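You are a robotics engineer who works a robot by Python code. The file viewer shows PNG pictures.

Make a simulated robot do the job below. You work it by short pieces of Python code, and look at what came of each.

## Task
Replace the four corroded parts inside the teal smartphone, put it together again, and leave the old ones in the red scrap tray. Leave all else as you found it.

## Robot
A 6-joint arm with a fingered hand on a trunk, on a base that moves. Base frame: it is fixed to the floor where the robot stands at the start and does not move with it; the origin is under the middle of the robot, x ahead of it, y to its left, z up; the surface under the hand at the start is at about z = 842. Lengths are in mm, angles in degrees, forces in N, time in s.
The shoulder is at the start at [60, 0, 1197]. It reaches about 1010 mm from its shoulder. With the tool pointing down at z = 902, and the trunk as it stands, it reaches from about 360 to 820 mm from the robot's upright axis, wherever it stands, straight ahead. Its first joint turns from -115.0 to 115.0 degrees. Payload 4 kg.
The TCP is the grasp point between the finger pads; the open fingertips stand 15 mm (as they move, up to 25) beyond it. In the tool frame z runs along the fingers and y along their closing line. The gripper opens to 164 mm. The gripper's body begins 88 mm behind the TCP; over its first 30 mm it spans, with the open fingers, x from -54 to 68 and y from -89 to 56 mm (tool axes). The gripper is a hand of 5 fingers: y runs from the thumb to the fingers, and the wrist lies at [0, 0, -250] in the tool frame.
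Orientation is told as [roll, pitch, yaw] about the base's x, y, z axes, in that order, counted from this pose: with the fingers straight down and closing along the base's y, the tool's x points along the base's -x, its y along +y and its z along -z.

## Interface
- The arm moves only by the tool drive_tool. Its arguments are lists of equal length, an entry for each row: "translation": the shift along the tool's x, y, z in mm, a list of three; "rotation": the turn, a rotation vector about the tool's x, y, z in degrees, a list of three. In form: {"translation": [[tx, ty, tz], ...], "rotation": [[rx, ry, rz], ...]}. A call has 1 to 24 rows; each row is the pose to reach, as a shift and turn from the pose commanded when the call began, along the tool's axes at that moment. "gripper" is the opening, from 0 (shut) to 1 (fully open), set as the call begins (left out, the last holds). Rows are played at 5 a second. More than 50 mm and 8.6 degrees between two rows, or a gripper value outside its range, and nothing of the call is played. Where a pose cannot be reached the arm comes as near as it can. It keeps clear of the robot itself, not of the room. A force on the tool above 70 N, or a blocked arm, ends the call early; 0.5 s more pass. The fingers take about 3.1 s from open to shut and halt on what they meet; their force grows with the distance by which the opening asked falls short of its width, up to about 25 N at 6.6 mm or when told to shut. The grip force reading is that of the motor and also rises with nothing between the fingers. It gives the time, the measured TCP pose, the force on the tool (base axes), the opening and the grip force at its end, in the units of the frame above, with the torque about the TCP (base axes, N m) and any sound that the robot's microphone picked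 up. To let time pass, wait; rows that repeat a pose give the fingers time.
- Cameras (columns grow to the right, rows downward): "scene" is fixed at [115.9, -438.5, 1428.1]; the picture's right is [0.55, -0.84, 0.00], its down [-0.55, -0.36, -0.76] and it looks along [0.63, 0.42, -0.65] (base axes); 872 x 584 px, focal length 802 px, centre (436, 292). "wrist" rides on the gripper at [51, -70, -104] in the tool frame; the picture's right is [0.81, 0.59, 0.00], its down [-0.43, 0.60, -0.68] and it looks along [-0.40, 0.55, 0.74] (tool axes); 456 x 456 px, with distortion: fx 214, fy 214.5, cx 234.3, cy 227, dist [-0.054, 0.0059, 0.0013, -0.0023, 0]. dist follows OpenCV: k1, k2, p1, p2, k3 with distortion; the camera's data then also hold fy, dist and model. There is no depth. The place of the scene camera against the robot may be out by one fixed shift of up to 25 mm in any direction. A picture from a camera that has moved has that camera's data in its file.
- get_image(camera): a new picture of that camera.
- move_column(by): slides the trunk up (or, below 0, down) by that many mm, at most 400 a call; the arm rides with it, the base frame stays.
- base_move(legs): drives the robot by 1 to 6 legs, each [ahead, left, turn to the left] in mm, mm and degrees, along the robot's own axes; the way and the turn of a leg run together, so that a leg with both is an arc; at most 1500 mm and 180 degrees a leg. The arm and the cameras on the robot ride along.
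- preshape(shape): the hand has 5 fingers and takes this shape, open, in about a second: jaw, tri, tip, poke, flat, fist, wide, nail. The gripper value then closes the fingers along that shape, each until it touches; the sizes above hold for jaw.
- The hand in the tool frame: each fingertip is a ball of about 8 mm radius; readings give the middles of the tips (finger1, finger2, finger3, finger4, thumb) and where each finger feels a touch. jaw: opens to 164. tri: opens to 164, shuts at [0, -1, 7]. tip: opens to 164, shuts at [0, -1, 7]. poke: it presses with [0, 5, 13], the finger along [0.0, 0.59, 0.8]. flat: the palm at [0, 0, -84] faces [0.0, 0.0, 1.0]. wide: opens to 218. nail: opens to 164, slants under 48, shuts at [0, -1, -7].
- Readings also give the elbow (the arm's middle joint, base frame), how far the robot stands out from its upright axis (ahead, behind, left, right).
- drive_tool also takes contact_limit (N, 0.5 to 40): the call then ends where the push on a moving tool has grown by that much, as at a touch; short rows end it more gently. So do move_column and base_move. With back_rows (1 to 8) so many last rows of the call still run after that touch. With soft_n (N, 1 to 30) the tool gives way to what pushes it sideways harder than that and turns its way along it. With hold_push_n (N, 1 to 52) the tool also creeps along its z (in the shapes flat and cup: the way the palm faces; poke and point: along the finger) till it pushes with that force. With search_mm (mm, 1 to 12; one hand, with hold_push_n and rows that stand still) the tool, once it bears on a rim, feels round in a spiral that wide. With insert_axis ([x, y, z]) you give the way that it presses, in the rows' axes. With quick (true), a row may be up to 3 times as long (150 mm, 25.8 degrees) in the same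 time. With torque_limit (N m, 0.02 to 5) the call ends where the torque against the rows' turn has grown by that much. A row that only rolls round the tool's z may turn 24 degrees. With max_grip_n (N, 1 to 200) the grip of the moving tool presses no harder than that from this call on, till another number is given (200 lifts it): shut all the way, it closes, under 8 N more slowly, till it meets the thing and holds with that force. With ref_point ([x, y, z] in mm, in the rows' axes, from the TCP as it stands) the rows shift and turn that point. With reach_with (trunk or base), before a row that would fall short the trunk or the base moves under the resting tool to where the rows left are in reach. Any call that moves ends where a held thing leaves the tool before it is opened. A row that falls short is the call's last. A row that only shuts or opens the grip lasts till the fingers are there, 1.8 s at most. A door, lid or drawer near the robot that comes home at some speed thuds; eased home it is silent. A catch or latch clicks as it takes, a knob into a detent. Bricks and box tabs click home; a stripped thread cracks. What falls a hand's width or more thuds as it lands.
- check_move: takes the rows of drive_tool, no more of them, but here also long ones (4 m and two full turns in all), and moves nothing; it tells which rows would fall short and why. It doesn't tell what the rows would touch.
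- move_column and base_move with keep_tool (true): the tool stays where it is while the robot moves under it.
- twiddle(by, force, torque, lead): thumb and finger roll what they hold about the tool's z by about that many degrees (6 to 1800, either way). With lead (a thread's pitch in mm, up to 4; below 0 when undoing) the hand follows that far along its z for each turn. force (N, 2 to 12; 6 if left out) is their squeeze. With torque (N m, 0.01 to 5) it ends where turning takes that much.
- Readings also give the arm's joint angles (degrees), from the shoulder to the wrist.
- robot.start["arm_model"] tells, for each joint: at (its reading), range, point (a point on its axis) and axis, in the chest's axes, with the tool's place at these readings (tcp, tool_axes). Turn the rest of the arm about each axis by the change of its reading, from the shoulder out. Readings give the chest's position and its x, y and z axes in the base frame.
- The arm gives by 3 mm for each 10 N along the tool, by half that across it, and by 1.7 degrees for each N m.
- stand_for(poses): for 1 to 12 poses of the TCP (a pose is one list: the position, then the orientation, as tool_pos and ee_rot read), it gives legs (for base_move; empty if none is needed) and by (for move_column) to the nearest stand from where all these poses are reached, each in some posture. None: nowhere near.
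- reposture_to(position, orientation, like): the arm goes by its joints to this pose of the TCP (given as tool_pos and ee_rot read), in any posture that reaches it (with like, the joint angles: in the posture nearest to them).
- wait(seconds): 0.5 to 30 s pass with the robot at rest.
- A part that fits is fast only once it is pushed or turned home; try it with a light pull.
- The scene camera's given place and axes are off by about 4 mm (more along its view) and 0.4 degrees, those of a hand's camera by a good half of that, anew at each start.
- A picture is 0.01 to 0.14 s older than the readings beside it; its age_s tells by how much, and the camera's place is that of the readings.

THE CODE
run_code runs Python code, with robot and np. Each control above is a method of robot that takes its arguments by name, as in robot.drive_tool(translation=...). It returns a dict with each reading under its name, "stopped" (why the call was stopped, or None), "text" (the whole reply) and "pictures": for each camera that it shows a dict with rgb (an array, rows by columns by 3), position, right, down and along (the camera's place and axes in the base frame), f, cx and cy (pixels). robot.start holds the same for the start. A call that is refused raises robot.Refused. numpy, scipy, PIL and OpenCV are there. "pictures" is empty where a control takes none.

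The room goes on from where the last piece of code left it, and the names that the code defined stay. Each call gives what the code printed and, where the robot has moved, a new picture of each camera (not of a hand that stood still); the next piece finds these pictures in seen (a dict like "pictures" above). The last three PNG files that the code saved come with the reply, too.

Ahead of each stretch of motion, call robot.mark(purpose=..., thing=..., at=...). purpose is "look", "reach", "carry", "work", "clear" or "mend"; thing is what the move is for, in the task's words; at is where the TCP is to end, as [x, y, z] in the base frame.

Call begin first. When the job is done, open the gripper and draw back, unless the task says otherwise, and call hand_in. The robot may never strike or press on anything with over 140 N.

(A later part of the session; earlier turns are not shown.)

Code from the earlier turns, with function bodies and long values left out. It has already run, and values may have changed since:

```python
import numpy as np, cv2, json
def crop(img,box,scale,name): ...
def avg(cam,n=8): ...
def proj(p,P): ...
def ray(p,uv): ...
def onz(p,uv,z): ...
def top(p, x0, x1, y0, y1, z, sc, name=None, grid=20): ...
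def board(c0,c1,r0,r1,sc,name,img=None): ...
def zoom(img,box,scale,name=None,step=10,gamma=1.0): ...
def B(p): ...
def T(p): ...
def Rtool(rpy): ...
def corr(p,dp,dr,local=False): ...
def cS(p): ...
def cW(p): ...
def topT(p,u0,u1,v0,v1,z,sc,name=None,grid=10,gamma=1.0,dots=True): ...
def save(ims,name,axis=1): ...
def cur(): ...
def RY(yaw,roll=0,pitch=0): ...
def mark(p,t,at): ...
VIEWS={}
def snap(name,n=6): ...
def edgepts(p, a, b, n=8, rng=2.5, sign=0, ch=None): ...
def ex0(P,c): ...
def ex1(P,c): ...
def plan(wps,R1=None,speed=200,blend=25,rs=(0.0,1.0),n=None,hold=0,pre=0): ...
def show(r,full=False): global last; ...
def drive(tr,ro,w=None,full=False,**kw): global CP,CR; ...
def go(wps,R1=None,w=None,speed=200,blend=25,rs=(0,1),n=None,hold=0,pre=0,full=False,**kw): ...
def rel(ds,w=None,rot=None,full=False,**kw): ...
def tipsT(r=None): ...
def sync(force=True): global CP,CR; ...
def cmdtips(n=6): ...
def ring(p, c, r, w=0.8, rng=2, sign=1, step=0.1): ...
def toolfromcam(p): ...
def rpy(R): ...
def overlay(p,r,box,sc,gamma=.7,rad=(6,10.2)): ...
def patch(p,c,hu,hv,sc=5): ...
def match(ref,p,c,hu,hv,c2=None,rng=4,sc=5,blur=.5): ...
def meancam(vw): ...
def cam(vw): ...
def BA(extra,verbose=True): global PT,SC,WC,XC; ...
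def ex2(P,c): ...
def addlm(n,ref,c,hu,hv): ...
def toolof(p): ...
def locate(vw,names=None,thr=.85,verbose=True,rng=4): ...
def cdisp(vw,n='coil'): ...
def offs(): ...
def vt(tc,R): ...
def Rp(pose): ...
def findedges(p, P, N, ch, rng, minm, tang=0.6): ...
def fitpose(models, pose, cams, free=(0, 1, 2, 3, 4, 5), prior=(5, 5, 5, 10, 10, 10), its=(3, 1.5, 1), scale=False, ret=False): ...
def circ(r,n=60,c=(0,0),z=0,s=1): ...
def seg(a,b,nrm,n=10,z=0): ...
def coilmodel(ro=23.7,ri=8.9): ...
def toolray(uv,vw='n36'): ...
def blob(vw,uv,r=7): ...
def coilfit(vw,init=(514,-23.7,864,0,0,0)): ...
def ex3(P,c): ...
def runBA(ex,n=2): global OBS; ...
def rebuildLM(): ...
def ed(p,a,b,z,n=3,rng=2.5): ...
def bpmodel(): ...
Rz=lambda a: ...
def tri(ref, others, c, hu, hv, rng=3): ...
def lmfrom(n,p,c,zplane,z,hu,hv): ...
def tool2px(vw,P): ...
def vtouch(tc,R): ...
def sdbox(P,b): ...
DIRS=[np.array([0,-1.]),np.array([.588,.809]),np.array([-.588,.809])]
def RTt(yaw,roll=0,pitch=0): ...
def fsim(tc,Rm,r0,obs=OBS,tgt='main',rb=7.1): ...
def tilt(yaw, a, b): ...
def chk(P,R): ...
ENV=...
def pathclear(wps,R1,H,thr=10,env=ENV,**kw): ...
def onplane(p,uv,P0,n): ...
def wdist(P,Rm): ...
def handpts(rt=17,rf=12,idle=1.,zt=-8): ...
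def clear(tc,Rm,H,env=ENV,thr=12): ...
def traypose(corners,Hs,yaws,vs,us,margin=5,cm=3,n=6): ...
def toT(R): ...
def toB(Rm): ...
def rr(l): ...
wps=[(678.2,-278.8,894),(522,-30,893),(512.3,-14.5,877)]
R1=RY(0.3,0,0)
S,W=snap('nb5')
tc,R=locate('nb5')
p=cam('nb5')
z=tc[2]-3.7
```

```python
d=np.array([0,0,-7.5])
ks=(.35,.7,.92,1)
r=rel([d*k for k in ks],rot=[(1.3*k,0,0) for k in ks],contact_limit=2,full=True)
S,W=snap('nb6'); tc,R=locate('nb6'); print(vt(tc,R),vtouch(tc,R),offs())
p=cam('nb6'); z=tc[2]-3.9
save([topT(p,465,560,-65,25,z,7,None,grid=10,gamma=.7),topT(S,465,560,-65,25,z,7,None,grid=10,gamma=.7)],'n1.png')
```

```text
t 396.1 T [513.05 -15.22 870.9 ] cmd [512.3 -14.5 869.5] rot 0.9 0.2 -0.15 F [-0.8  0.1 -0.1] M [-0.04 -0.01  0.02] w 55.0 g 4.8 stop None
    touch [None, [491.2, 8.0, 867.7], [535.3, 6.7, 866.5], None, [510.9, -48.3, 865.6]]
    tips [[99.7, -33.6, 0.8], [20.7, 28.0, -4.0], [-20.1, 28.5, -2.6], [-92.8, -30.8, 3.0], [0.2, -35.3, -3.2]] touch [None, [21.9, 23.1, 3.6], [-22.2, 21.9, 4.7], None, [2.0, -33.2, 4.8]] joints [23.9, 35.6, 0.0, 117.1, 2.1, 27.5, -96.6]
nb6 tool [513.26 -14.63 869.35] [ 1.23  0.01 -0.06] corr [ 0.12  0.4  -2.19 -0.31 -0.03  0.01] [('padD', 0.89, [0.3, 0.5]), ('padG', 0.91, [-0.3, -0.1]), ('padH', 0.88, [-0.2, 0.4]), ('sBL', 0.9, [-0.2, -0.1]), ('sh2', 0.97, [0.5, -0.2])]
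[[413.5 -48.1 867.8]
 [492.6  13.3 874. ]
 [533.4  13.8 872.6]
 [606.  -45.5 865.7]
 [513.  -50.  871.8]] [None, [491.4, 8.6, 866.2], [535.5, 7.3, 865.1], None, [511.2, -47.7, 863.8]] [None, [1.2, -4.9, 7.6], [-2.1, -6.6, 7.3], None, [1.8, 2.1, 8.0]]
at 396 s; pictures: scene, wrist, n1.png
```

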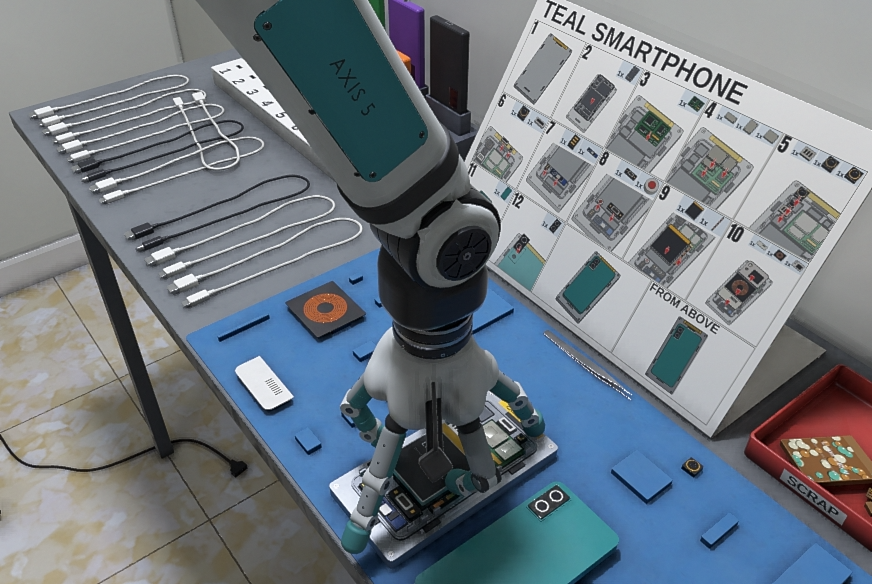

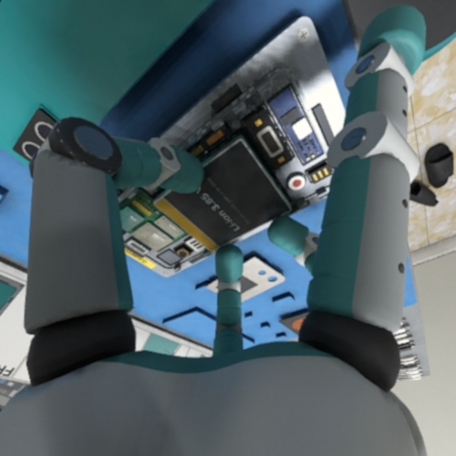

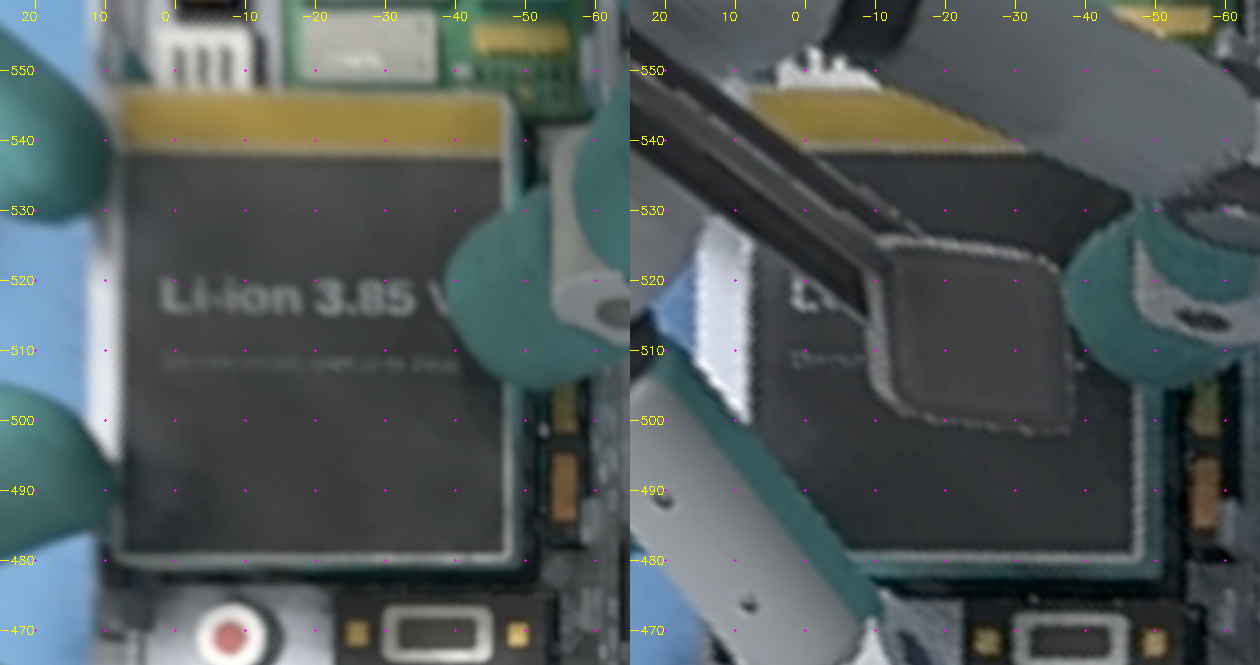

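```python
p5=cam('nb5')
addlm('spkR',p5,(469.75,-44,861.4),5,7); addlm('spkL',p5,(469.75,-27.5,861.4),5,7); addlm('vibY',p5,(469.3,-3.8,860.7),6,6); addlm('usbY',p5,(453.5,-29,860.5),5,9); addlm('shY',p5,(575,-22,861.2),10,10); addlm('camY',p5,(586,0,858.5),8,8)
NY=['spkR','spkL','vibY','usbY','shY','camY','scrFR','labL','clampN','sBR','sBL','padD','padG','flex2']
tc,R=locate('nb6',NY,thr=.8)
p=cam('nb6'); z=tc[2]-3.8
save([topT(p,465,560,-65,25,z,7,None,grid=10,gamma=.7),topT(S,465,560,-65,25,z,7,None,grid=10,gamma=.7)],'n1.png')
save([topT(q,440,480,-60,15,861.2,7,None,grid=10,gamma=.7) for q in(p5,p,S)],'n2.png')
```

```text
nb6 tool [512.65 -14.91 870.82] [ 0.99  0.11 -0.03] corr [-0.21  0.63 -0.34 -0.06 -0.06 -0.05] [('spkR', 0.99, [0.1, -0.1]), ('spkL', 0.98, [0.1, -0.0]), ('vibY', 0.99, [0.0, 0.1]), ('usbY', 1.0, [0.0, 0.0]), ('shY', 0.97, [-0.1, -0.0]), ('camY', 0.99, [-0.0, -0.0]), ('labL', 0.85, [0.5, 0.5]), ('sBL', 0.9, [-2.2, -0.2]), ('padD', 0.89, [0.1, 0.2]), ('padG', 0.91, [-0.7, -0.0])]
at 396 s; pictures: n1.png, n2.png
```

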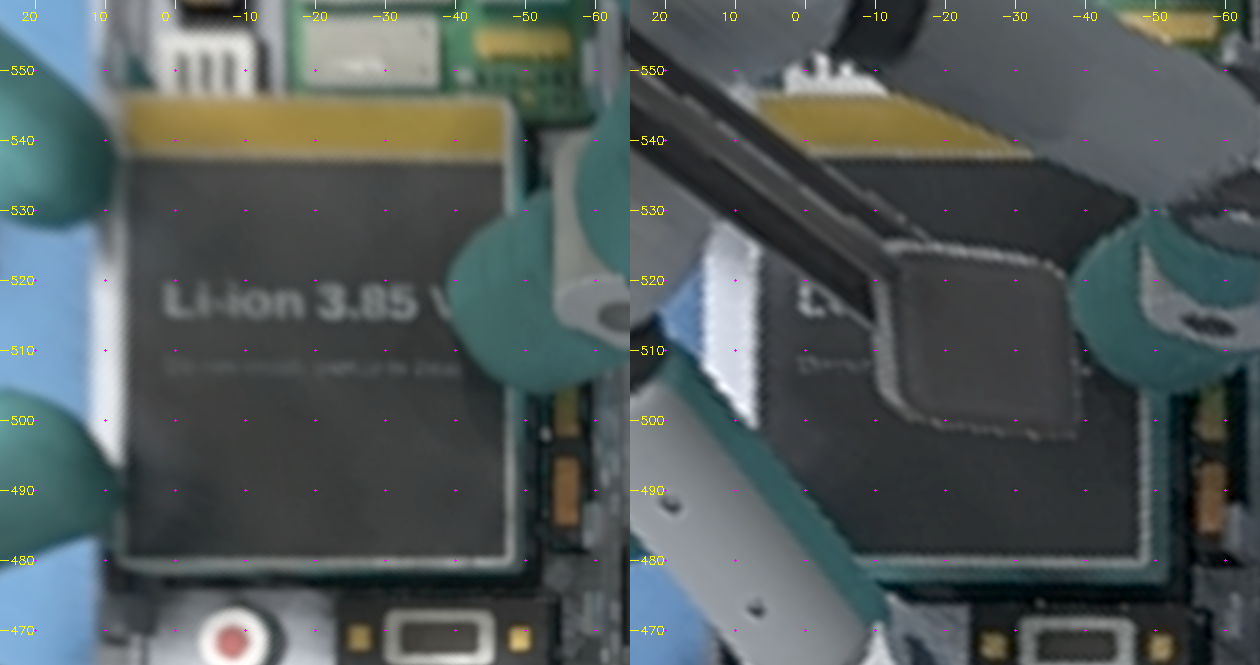

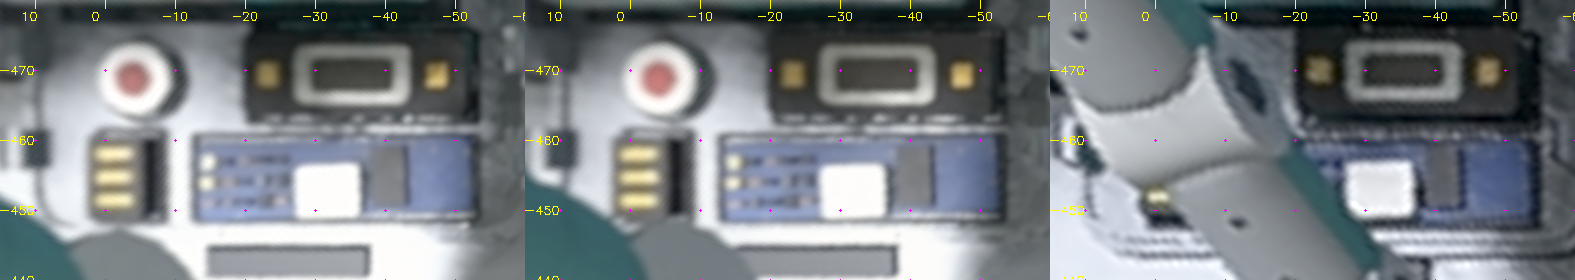

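```python
d=np.array([-.2,0,-3.2])
r=rel([d*k for k in(.35,.65,.85,1,1)],contact_limit=2,full=True)
S,W=snap('nb7'); tc,R=locate('nb7',NY,thr=.8); print(vt(tc,R),vtouch(tc,R),offs())
p=cam('nb7'); z=tc[2]-3.8
save([topT(p,465,560,-65,25,z,7,None,grid=10,gamma=.7),topT(S,465,560,-65,25,z,7,None,grid=10,gamma=.7)],'n1.png')
```

```text
t 397.3 T [512.25 -14.43 868.7 ] cmd [512.32 -14.27 868.46] rot 0.9 0.2 -0.15 F [-0.5 -1.1  0.8] M [ 0.02  0.04 -0.02] w 54.5 g 4.1 stop stopped in row 3: the force on the tool changed by as much as was asked; the commanded pose now lies on the row's line, as far along as the tool got
    {'stopped in row 3': "the force on the tool changed by as much as was asked; the commanded pose now lies on the row's line, as far along as the tool got"}
    touch [None, [490.3, 8.1, 866.0], [534.2, 8.5, 863.8], None, [511.1, -47.7, 863.3]]
    tips [[99.7, -33.6, 0.8], [20.7, 28.0, -4.0], [-20.4, 28.1, -3.3], [-92.8, -30.8, 3.0], [0.2, -35.3, -3.2]] touch [None, [22.0, 22.4, 3.1], [-21.9, 22.9, 5.2], None, [1.0, -33.4, 4.9]] joints [23.8, 35.7, 0.0, 117.1, 2.1, 27.3, -96.7]
nb7 tool [512.16 -14.88 869.72] [ 1.06  0.08 -0.12] corr [-0.45  0.28 -0.75 -0.09 -0.05 -0.02] [('spkR', 0.99, [0.0, -0.2]), ('spkL', 0.97, [0.0, -0.1]), ('vibY', 0.99, [-0.0, 0.1]), ('usbY', 1.0, [-0.0, -0.1]), ('shY', 0.98, [0.0, 0.1]), ('camY', 0.99, [-0.1, 0.1]), ('labL', 0.85, [0.5, 0.6]), ('sBL', 0.9, [-2.4, 0.7]), ('padD', 0.89, [0.2, 0.2]), ('padG', 0.91, [-0.6, -0.1]), ('flex2', 0.83, [0.4, -0.5])]
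[[412.4 -48.2 868.4]
 [491.5  13.1 874.3]
 [532.6  13.1 873.5]
 [604.9 -45.8 866. ]
 [511.9 -50.2 872.3]] [None, [490.2, 7.6, 867.1], [534.1, 8.1, 864.9], None, [511.1, -48.2, 864.2]] [None, [1.3, -5.6, 7.1], [-1.5, -5.2, 8.5], None, [0.8, 1.9, 8.1]]
at 397 s; pictures: scene, wrist, n1.png
```

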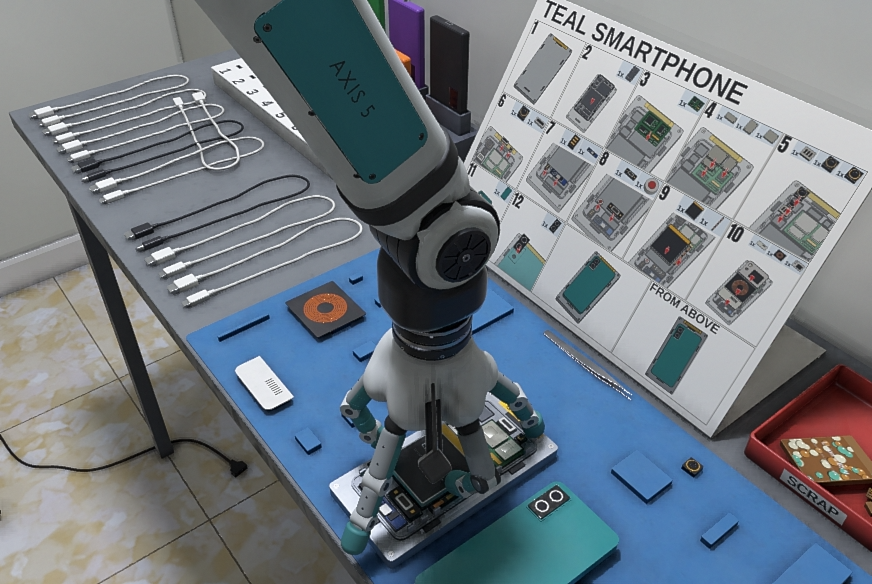

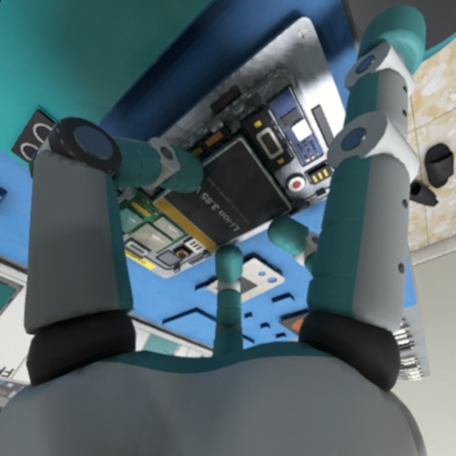

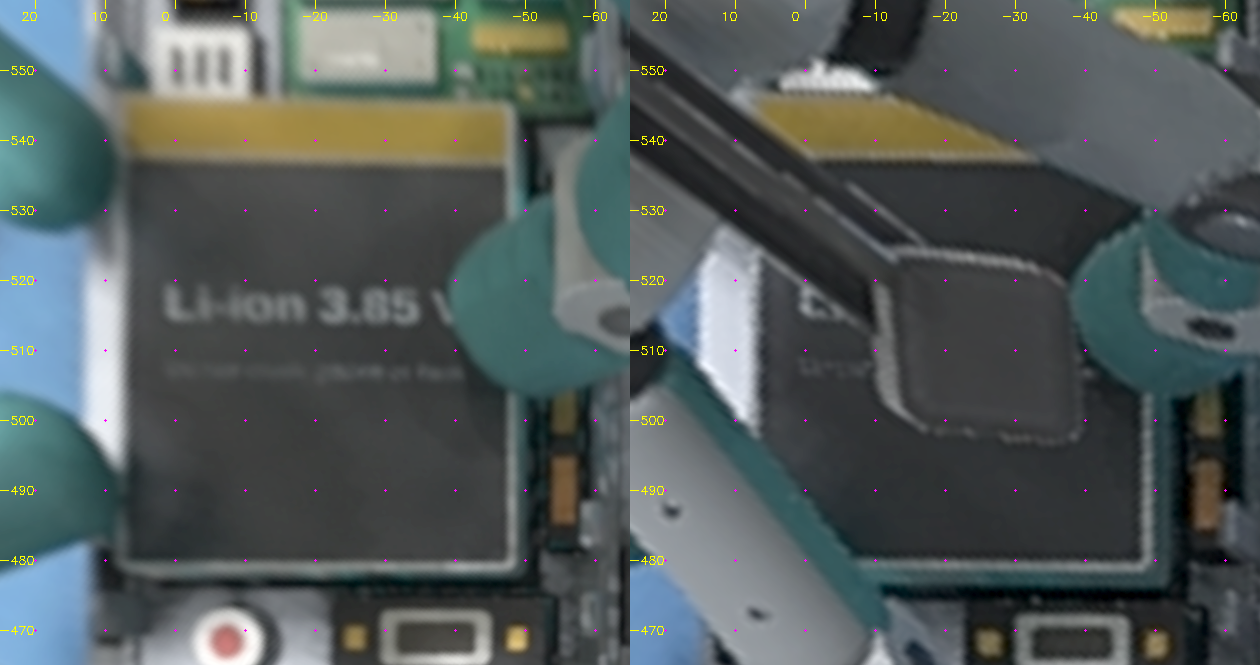

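```python
mark('clear','new battery',(512.3,-14.5,874))
r=rel([(0,0,0),(0,0,.6),(0,0,1.8),(0,0,4),(0,0,6)],w=58,full=True)
S,W=snap('nb8'); tc,R=locate('nb8',NY,thr=.8); print(vt(tc,R),vtouch(tc,R),offs())
p=cam('nb8'); z=863.9
save([topT(p,465,560,-65,25,z,7,None,grid=10,gamma=.7),topT(S,465,560,-65,25,z,7,None,grid=10,gamma=.7)],'n1.png')
```

```text
t 398.8 T [513.06 -13.41 874.5 ] cmd [512.32 -14.27 874.46] rot 0.8 0.1 -0.15 F [0.1 0.3 0.8] M [ 0.01  0.   -0.01] w 58.0 g 0.0 stop None
    tips [[108.4, -35.1, -6.3], [21.3, 30.5, -0.9], [-21.2, 29.1, -1.3], [-106.3, -35.3, -4.5], [0.2, -36.9, -1.1]] touch None joints [23.8, 35.0, 0.0, 117.2, 2.1, 27.9, -96.5]
nb8 tool [512.65 -14.63 875.46] [ 0.94  0.03 -0.04] corr [-0.24 -0.61  0.33 -0.1  -0.04 -0.03] [('spkR', 0.99, [0.1, 0.0]), ('spkL', 0.98, [0.2, 0.1]), ('vibY', 0.99, [0.0, 0.1]), ('usbY', 1.0, [0.0, 0.0]), ('shY', 0.98, [-0.0, -0.1]), ('camY', 0.99, [-0.1, -0.1]), ('labL', 0.87, [0.4, 0.5]), ('clampN', 0.94, [-0.5, -0.7]), ('padD', 0.91, [0.1, 0.2]), ('padG', 0.91, [-0.7, 0.1]), ('flex2', 0.83, [-0.1, -0.1])]
[[404.2 -49.8 881.2]
 [491.4  15.9 876.9]
 [533.9  14.4 877.2]
 [618.9 -50.1 879.3]
 [512.4 -51.5 876. ]] [] [None, None, None, None, None]
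at 399 s; pictures: scene, wrist, n1.png
```

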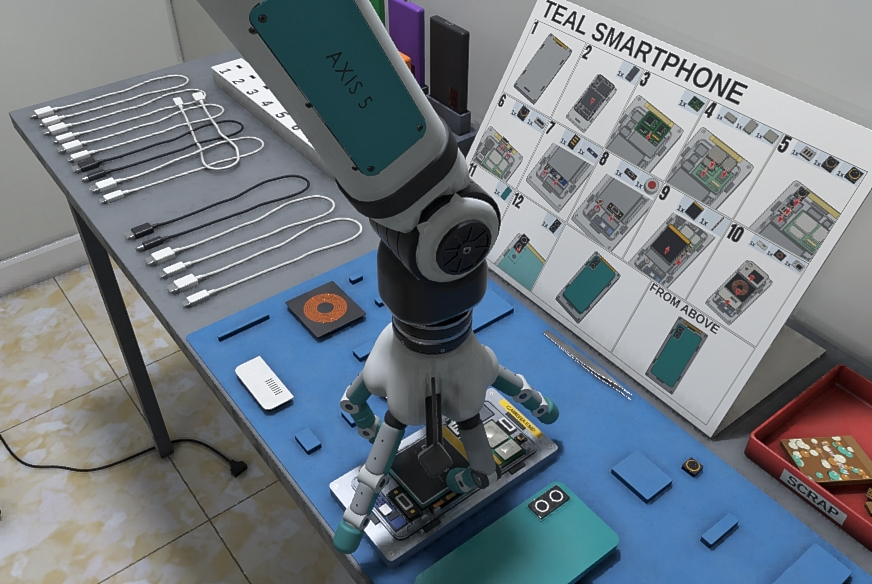

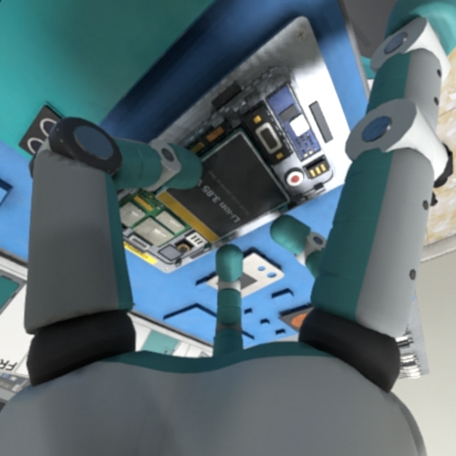

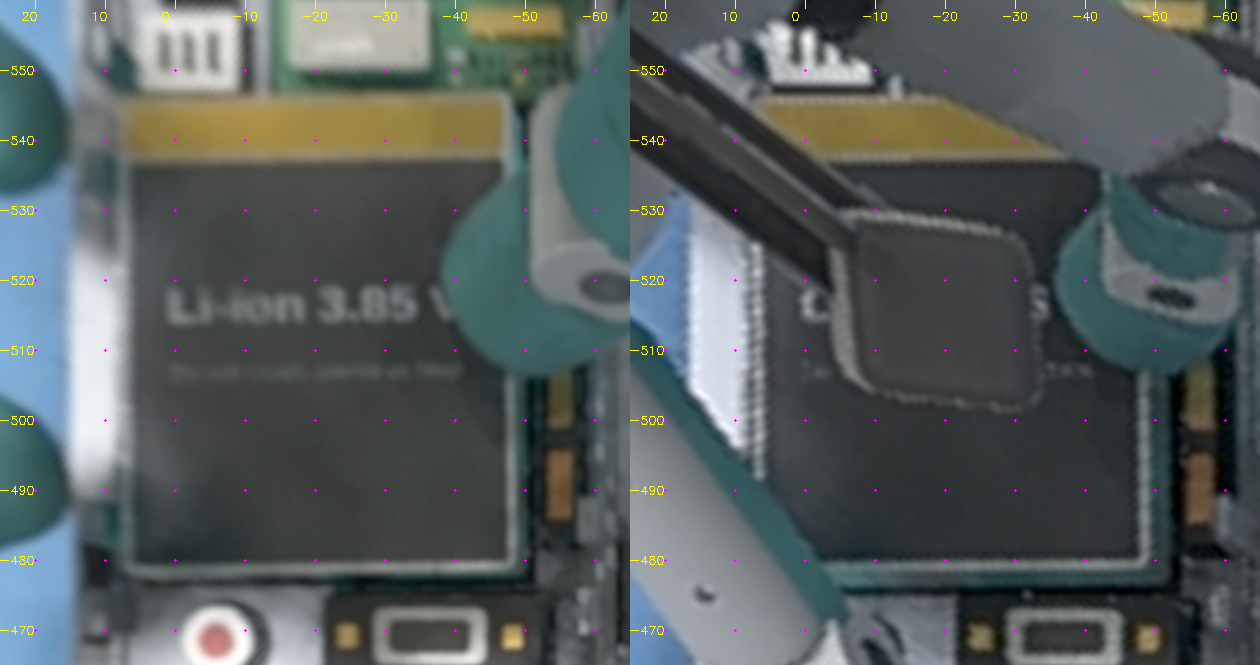

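```python
mark('work','new battery',(512.5,-20.3,862.7))
ks=np.array([0,.2,.55,.85,1,1])
r=rel([(0,-6*k,-8*k*k) for k in ks],rot=[(-1.2*k,0,0) for k in ks],w=23,max_grip_n=200)
r=rel([(0,0,-z) for z in(2,3.5,4.6,5.6,6.4,7,7)],contact_limit=12,full=True)
S,W=snap('nb9'); tc,R=locate('nb9',NY,thr=.8); print(vt(tc,R),vtouch(tc,R),offs())
p=cam('nb9'); z=862.7
save([topT(p,465,560,-65,25,z,7,None,grid=10,gamma=.7),topT(S,465,560,-65,25,z,7,None,grid=10,gamma=.7)],'n1.png')
```

```text
t 401.6 T [513.1  -20.59 867.  ] cmd [512.32 -20.27 866.46] rot 0.2 0.2 -0.15 F [-0.4  0.6  0.3] M [ 0.05 -0.    0.01] w 23.0 g 0.0 stop None
t 403.2 T [512.47 -21.55 863.7 ] cmd [512.32 -20.27 859.46] rot 0.2 0.1 -0.15 F [-0.1 -0.   8.4] M [0.03 0.   0.01] w 23.5 g 0.1 stop None
    {'heard': 'snap'}
    touch [None, [502.0, -6.2, 863.8], [523.7, -6.3, 863.2], None, [511.9, -40.5, 864.2]]
    tips [[113.3, -35.9, -11.1], [11.8, 14.9, -7.9], [-10.9, 15.3, -7.6], [-113.0, -36.8, -11.2], [-0.7, -19.1, -7.3]] touch [None, [10.5, 15.3, 0.0], [-11.2, 15.3, 0.5], None, [0.5, -19.0, -0.6]] joints [24.2, 36.9, 0.0, 116.7, 0.6, 26.5, -95.6]
nb9 tool [512.99 -21.32 863.17] [ 0.32 -0.01  0.02] corr [ 0.53  0.04 -0.56 -0.09 -0.   -0.12] [('spkR', 0.98, [0.1, 0.0]), ('spkL', 0.93, [0.0, -0.0]), ('vibY', 0.98, [0.0, 0.1]), ('usbY', 0.99, [-0.0, 0.1]), ('shY', 0.97, [0.1, -0.1]), ('camY', 0.98, [-0.1, -0.0]), ('labL', 0.83, [0.5, 0.4]), ('clampN', 0.95, [-0.5, -0.3]), ('padD', 0.87, [-0.1, 0.1])]
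[[399.7 -57.3 874. ]
 [501.2  -6.5 871.1]
 [523.9  -6.1 870.9]
 [626.  -58.2 874.2]
 [513.7 -40.5 870.4]] [None, [502.5, -6.0, 863.3], [524.2, -6.0, 862.8], None, [512.5, -40.3, 863.7]] [None, [-1.3, 0.4, 7.9], [-0.3, 0.0, 8.1], None, [1.2, 0.1, 6.7]]
at 403 s; pictures: scene, wrist, n1.png
```

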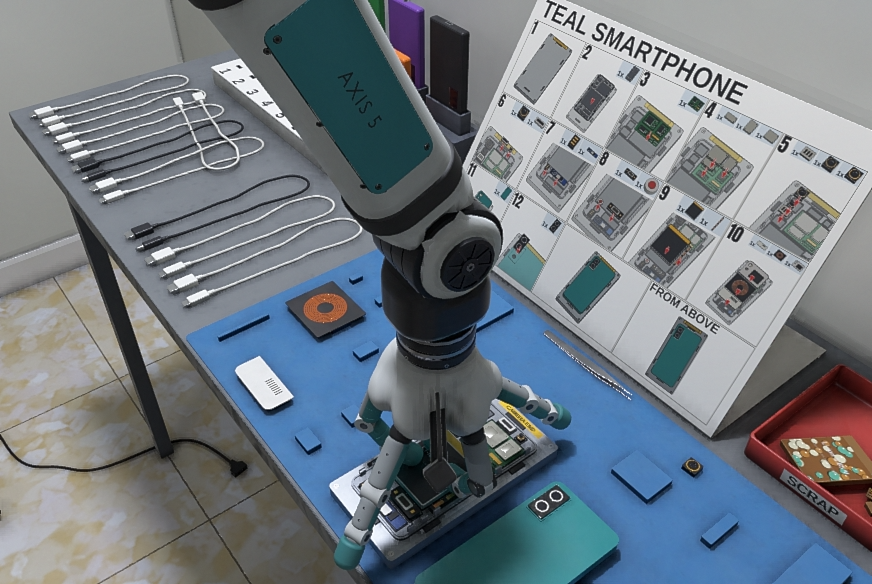

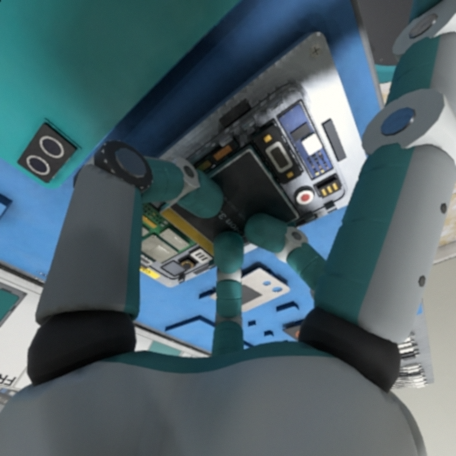

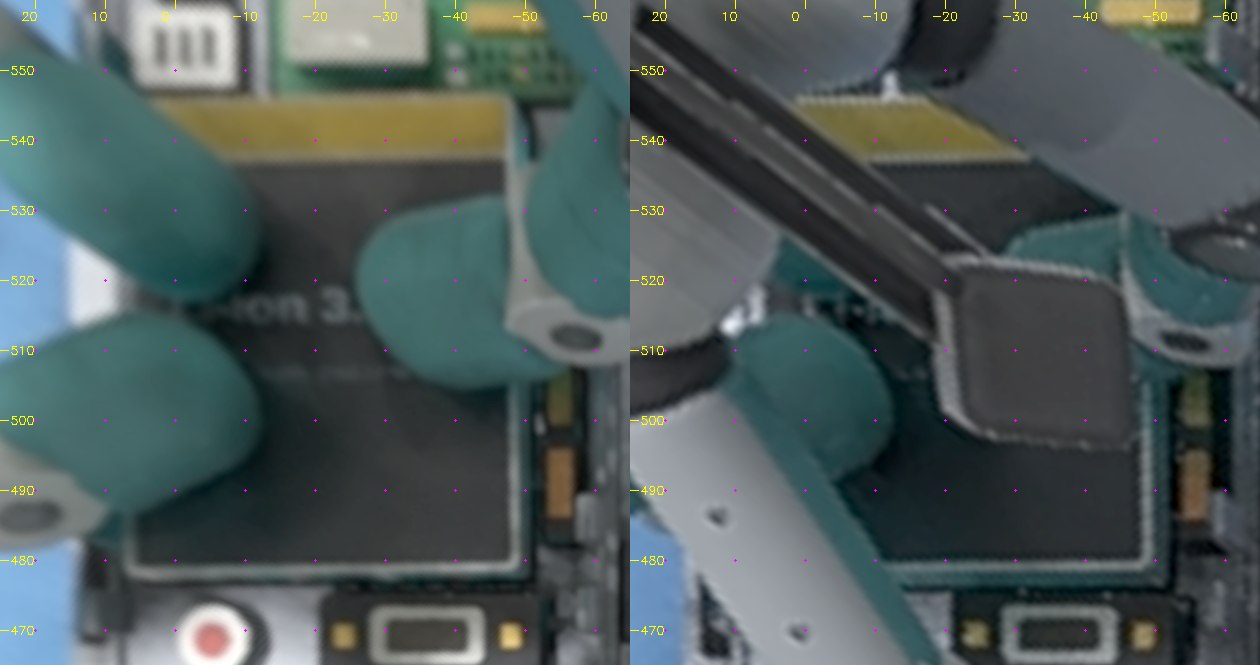

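```python
topT(S,630,770,-330,-90,848.3,5,'n1.png',grid=10)
save([topT(S,685,720,-172,-137,847.6,16,None,grid=5,gamma=.6),topT(cam('nb0'),685,720,-172,-137,847.6,16,None,grid=5,gamma=.6),topT(cW(VIEWS['t1'][1]),685,720,-172,-137,847.6,16,None,grid=5,gamma=.6)],'n2.png')
print(DIRS)
def handpts2(rt,rf,idle):
    H=handpts(rt,rf,idle); ex=[(*(DIRS[0]*(rt+24)),-19.5,11.5)]+[(*(n*(rf+20)),-19.5,10.5) for n in DIRS[1:]]
    return np.r_[H,np.array(ex)]
E2=dict(ENV); E2.pop('spcam'); E2['spbat']=(640,715,-305,-268,848.3); E2['tw']=(712,724,-70,50,847)
res=[]
for yaw in range(-105,-59,5):
  for a in(-9,-6,-4,-2,0):
    for b in(-2,0,2,4):
        Rm=RTt(*tilt(yaw,a,b)); e=np.array([np.cos(np.radians(yaw+90)),np.sin(np.radians(yaw+90))])
        P=np.r_[np.array([701.7,-154.8])+2.5*e,845]
        H=handpts2(18,18,0); H=H[~((np.hypot(H[:,0],H[:,1])<30)&(H[:,2]>-20))]
        H[(np.hypot(H[:,0],H[:,1])>112),3]=8.5
        c=clear(P,Rm,H,E2,8); c.pop('table',None); res.append((min(c.values()),yaw,a,b,c))
res.sort(key=lambda x:-x[0])
for r_ in res[:14]: print(r_)
```

```text
[array([ 0., -1.]), array([0.588, 0.809]), array([-0.588,  0.809])]
(-0.1, -70, -2, 2, {'mat': -0.0, 'wN': -0.1, 'wL': -0.1, 'spbat': 1.8, 'Bp': 6.4, 'jig': 3.5, 'board': 11.2})
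(-1.0, -85, -2, 2, {'mat': -0.0, 'wN': 0.5, 'wL': 0.7, 'spbat': 1.8, 'Bp': 2.8, 'board': -1.0})
(-1.0, -80, -2, 2, {'mat': -0.0, 'wN': -1.0, 'wL': -1.0, 'spbat': 1.8, 'Bp': 3.6, 'board': 2.7})
(-1.0, -70, 0, 2, {'mat': 1.3, 'wN': -1.0, 'wL': -1.0, 'spbat': 3.1, 'Bp': 7.1, 'jig': 3.8, 'board': 9.4})
(-1.3, -85, -4, 2, {'mat': -1.3, 'wN': 2.1, 'wL': 2.2, 'spbat': 0.5, 'Bp': 1.7, 'board': 0.9})
(-1.3, -80, -4, 2, {'mat': -1.3, 'wN': 0.6, 'wL': 0.6, 'spbat': 0.5, 'Bp': 2.6, 'board': 4.6})
(-1.3, -75, -4, 2, {'mat': -1.3, 'wN': -0.1, 'wL': -0.1, 'spbat': 0.5, 'Bp': 4.0, 'board': 8.7})
(-1.3, -70, -4, 2, {'mat': -1.3, 'wN': 0.9, 'wL': 0.9, 'spbat': 0.5, 'Bp': 5.7, 'jig': 3.3, 'board': 13.0})
(-1.6, -75, -2, 2, {'mat': -0.0, 'wN': -1.6, 'wL': -1.6, 'spbat': 1.8, 'Bp': 4.9, 'board': 6.8})
(-2.1, -85, -2, 0, {'mat': 3.9, 'wN': -0.0, 'wL': 0.3, 'spbat': -2.1, 'Bp': 2.9, 'board': -0.7})
(-2.1, -80, -2, 0, {'mat': 3.9, 'wN': -1.7, 'wL': -1.7, 'spbat': -2.1, 'Bp': 3.9, 'board': 2.9})
(-2.1, -70, -2, 0, {'mat': 3.9, 'wN': -1.5, 'wL': -1.5, 'spbat': -2.1, 'Bp': 6.7, 'jig': 3.6, 'board': 11.1})
(-2.3, -70, 0, 0, {'mat': 5.2, 'wN': -2.3, 'wL': -2.3, 'spbat': -0.8, 'Bp': 7.5, 'jig': 3.9, 'board': 9.3})
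(-2.5, -90, -4, 2, {'mat': -1.3, 'wN': 3.9, 'wL': 4.9, 'spbat': 0.6, 'Bp': 1.3, 'board': -2.5})
at 403 s; pictures: n1.png, n2.png
```

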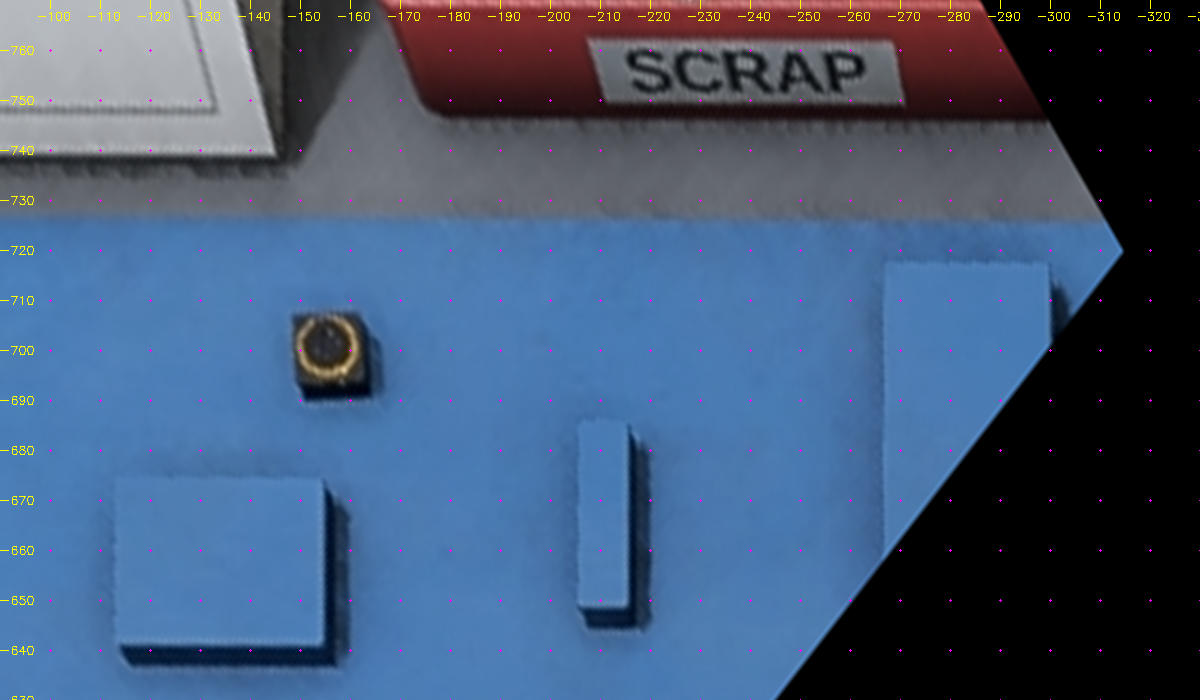

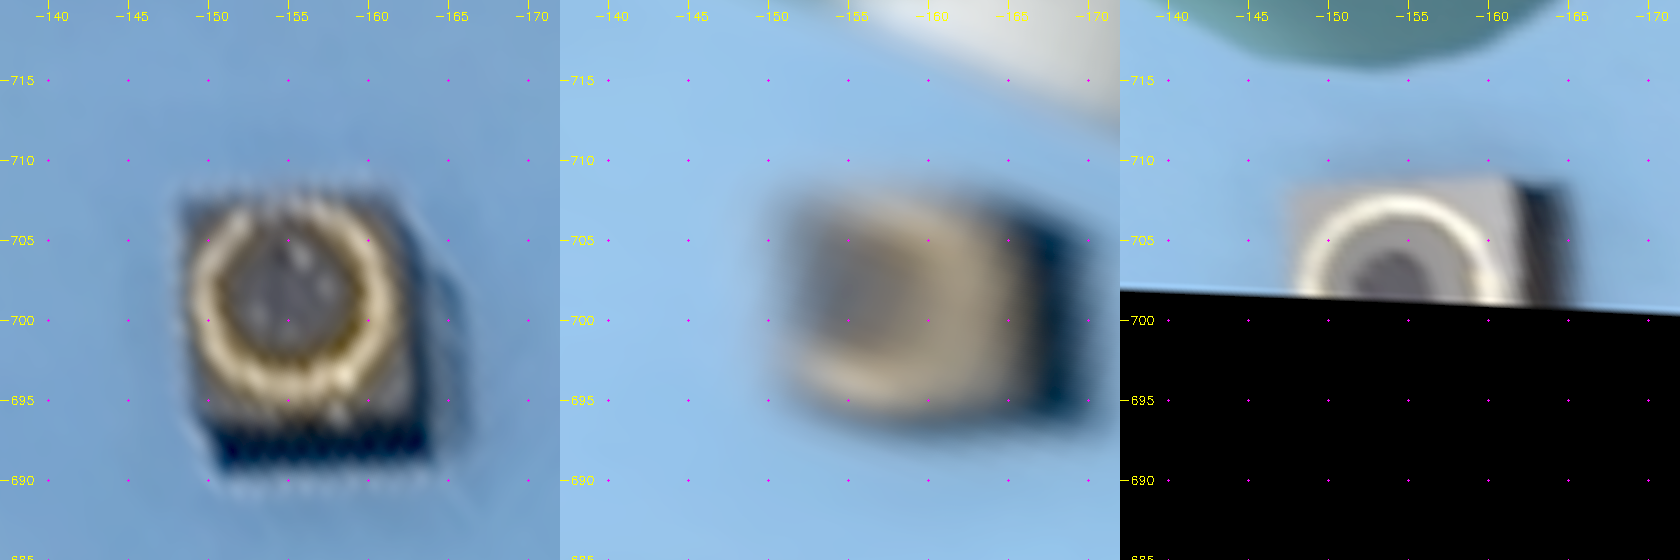

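```python
def overlay(vw,H,box,sc,which=0):
    Sx=cS(VIEWS[vw][0]) if which==0 else cam(vw); tc,R=toolof(cam(vw))
    im=zoom(Sx['rgb'],box,sc,step=10,gamma=.7); P=B(tc)+H[:,:3]@R.T; uv=proj(Sx,P)
    for q,h,pp in zip(uv,H,P):
        d=(pp-Sx['position'])@Sx['along']; 
        cv2.circle(im,(int((q[0]-box[0]+.5)*sc),int((q[1]-box[1]+.5)*sc)),int(h[3]*Sx['f']/d*sc),(255,0,255),1)
    return im
H=handpts2(18.5,18.5,0); idx=[0,6,12,17,18,24,30,35,36,42,48,53,54,61,67,68,75,81,87,88,89]
save([overlay('nsp1',H[idx],(480,290,660,500),4),zoom(VIEWS['nsp1'][0]['rgb'],(480,290,660,500),4,gamma=.7)],'n1.png')
H=handpts2(19,19,0)
save([overlay('nb9',H[idx],(330,330,580,580),3),zoom(VIEWS['nb9'][0]['rgb'],(330,330,580,580),3,gamma=.7)],'n2.png')
print(H[idx].round(0))
```

```text
[[   0.  -19.   -8.   10.]
 [   0.  -37.  -19.   10.]
 [   0.  -64.  -46.   10.]
 [   0.  -45.  -90.   10.]
 [  11.   15.   -8.   10.]
 [  22.   30.  -19.   10.]
 [  37.   51.  -40.   10.]
 [  26.   36.  -90.   10.]
 [ -11.   15.   -8.   10.]
 [ -22.   30.  -19.   10.]
 [ -37.   51.  -40.   10.]
 [ -26.   36.  -90.   10.]
 [ 112.  -36.  -11.   10.]
 [  87.  -28.  -48.   10.]
 [  43.  -14.  -90.   10.]
 [-112.  -36.  -11.   10.]
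 [ -87.  -28.  -48.   10.]
 [ -43.  -14.  -90.   10.]
 [   0.  -43.  -20.   12.]
 [  23.   32.  -20.   10.]
 [ -23.   32.  -20.   10.]]
at 403 s; pictures: n1.png, n2.png
```

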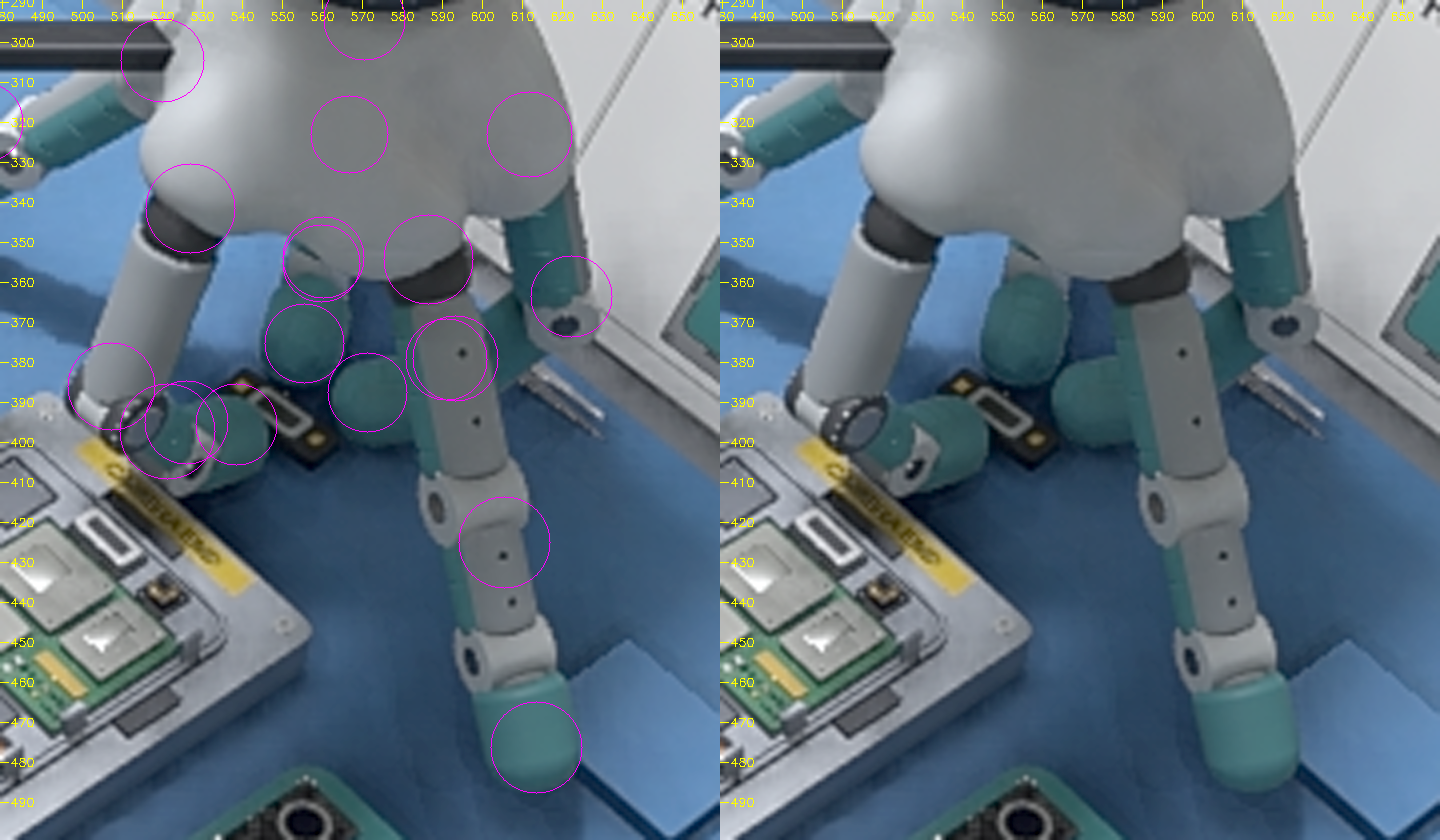

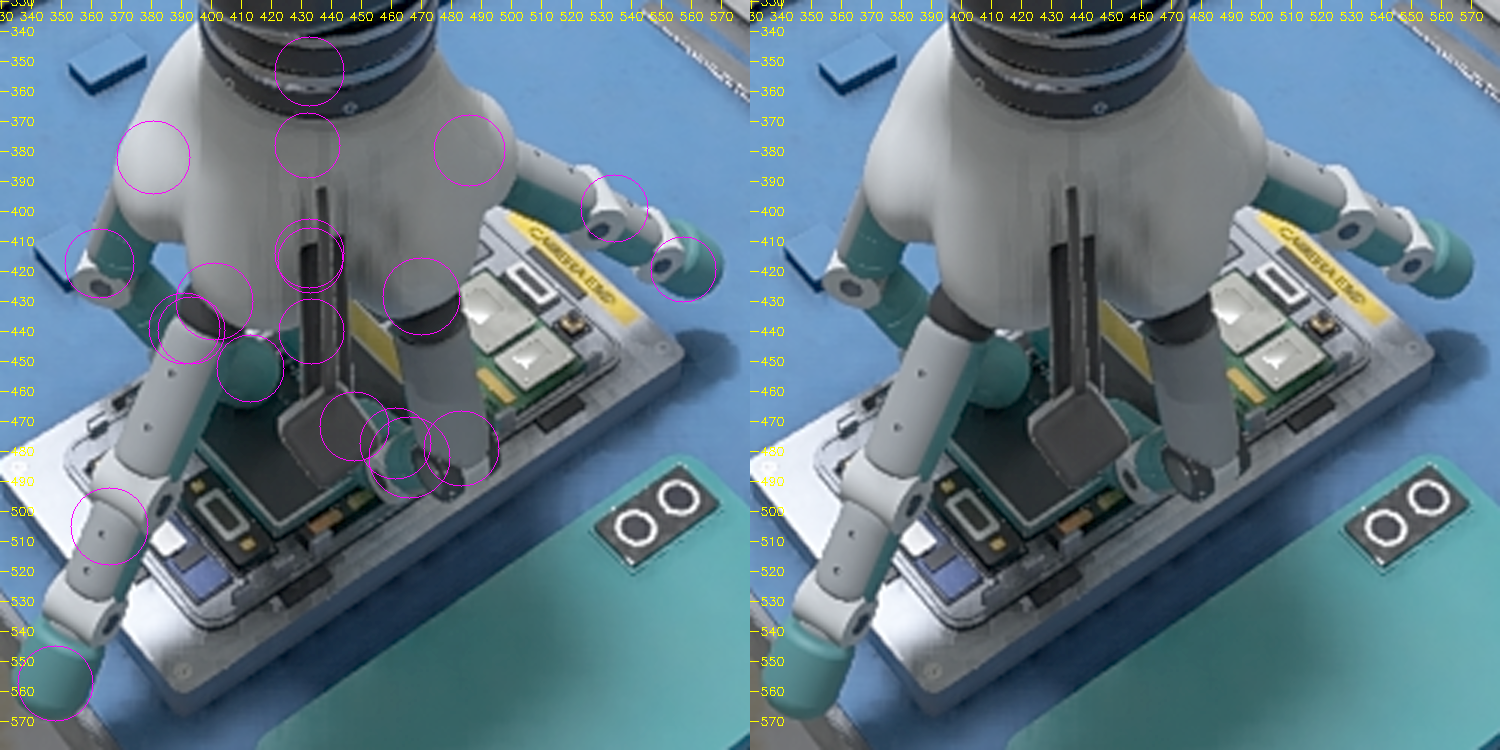

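```python
def handpts3(rt,rf,idle):
    P=[]
    for n,r0,kr,kz in zip(DIRS,(rt,rf,rf),(62,60,60),(-38,-33,-33)):
        pts=np.array([(r0,-8),(r0+22,-20),(kr+(r0-18.5)*.55,kz),(45,-90)])
        for a,b in zip(pts[:-1],pts[1:]):
            for s_ in np.linspace(0,1,6): q=a+(b-a)*s_; P.append((*(q[0]*n),q[1],9.5))
    H=handpts(rt,rf,idle); return np.r_[np.array(P),H[54:]]
Rc=tilt(-87,-4,1.5)
H=handpts3(15.5,15.5,0)
print(clear((702.1,-155,845),RTt(*Rc),H,E2,10))
wps=[(512.4,-20.3,893),(680,-150,895),(701,-155,855)]
print(pathclear(wps,RY(*Rc),H,env=E2,speed=200,blend=[22,35],rs=(.05,.7)))
print(chk((702.1,-155,845),RY(*Rc)))
```

```text
{'mat': -1.8, 'table': 0.2, 'wN': 2.7, 'wL': 4.1, 'spbat': -1.9, 'Bp': -1.2, 'board': 3.0}
(23, {'jig': (1.7, [512.0, -20.0, 861.0]), 'phone': (-6.3, [512.0, -20.0, 861.0]), 'board': (7.0, [701.0, -155.0, 855.0]), 'mat': (8.2, [701.0, -155.0, 855.0]), 'spbat': (8.1, [701.0, -155.0, 855.0]), 'Bp': (7.2, [701.0, -155.0, 855.0])})
every row is in reach
fingertips at the last pose, as now bent (base frame): [[610.0, -257.0, 851.0], [630.0, -369.0, 854.0], [624.0, -390.0, 855.0], [546.0, -474.0, 857.0], [595.0, -370.0, 852.0]]
at 403 s; pictures: scene, wrist
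```

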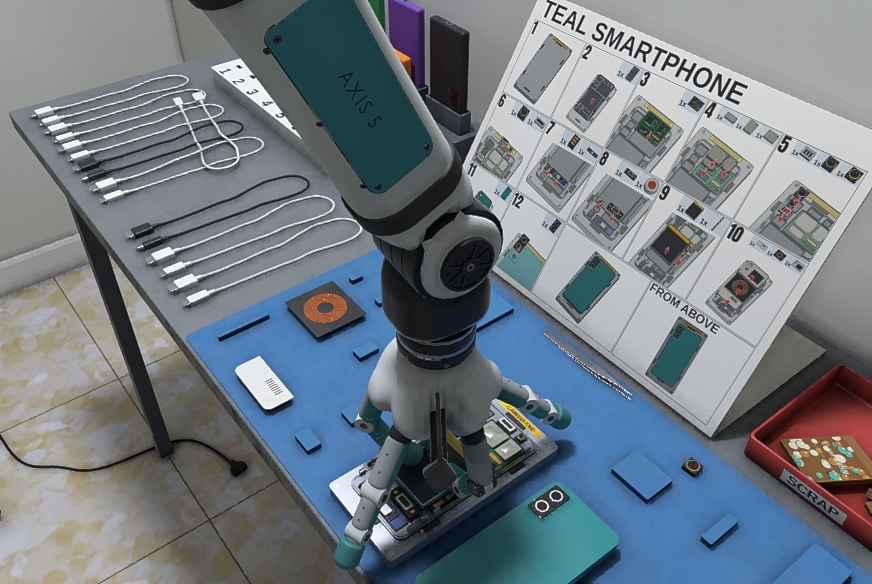

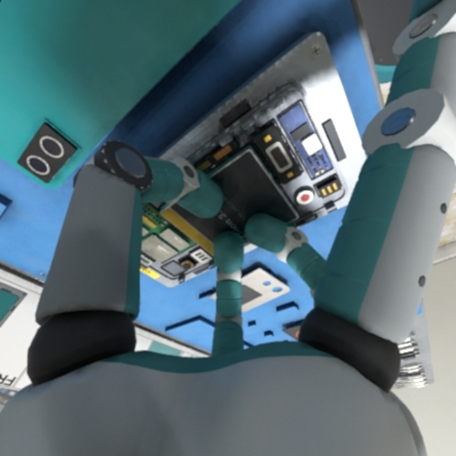

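```python
mark('reach','new main camera',(702.1,-155,845))
wps=[(512.4,-20.3,893),(680,-150,895),(700.5,-155,862)]
go(wps,RY(*Rc),speed=200,blend=[22,35],rs=(.05,.72))
S,W=snap('nc0'); tc,R=locate('nc0',thr=.9); print(vt(tc,R))
p=cam('nc0')
save([topT(p,660,730,-185,-125,847.6,9,None,grid=5,gamma=.6),topT(S,660,730,-185,-125,847.6,9,None,grid=5,gamma=.6)],'n1.png')
topT(S,440,610,-75,25,862,6,'n2.png',grid=10)
```

```text
t 408.9 T [ 699.89 -156.29  862.7 ] cmd [ 700.5 -155.   862. ] rot 3.8 -1.5 -87.45 F [-0.5  0.2 -0.4] M [ 0.03 -0.03  0.02] w 23.4 g 0.0 stop None
nc0 tool [ 700.64 -156.34  862.79] [  3.74  -1.41 -87.33] corr [0. 0. 0. 0. 0. 0.] []
[[ 658.9  -44.7  868.7]
 [ 715.3 -144.6  870.3]
 [ 716.4 -167.6  871.1]
 [ 668.8 -269.9  873.9]
 [ 680.3 -156.6  868.2]]
at 409 s; pictures: scene, wrist, n1.png, n2.png
```

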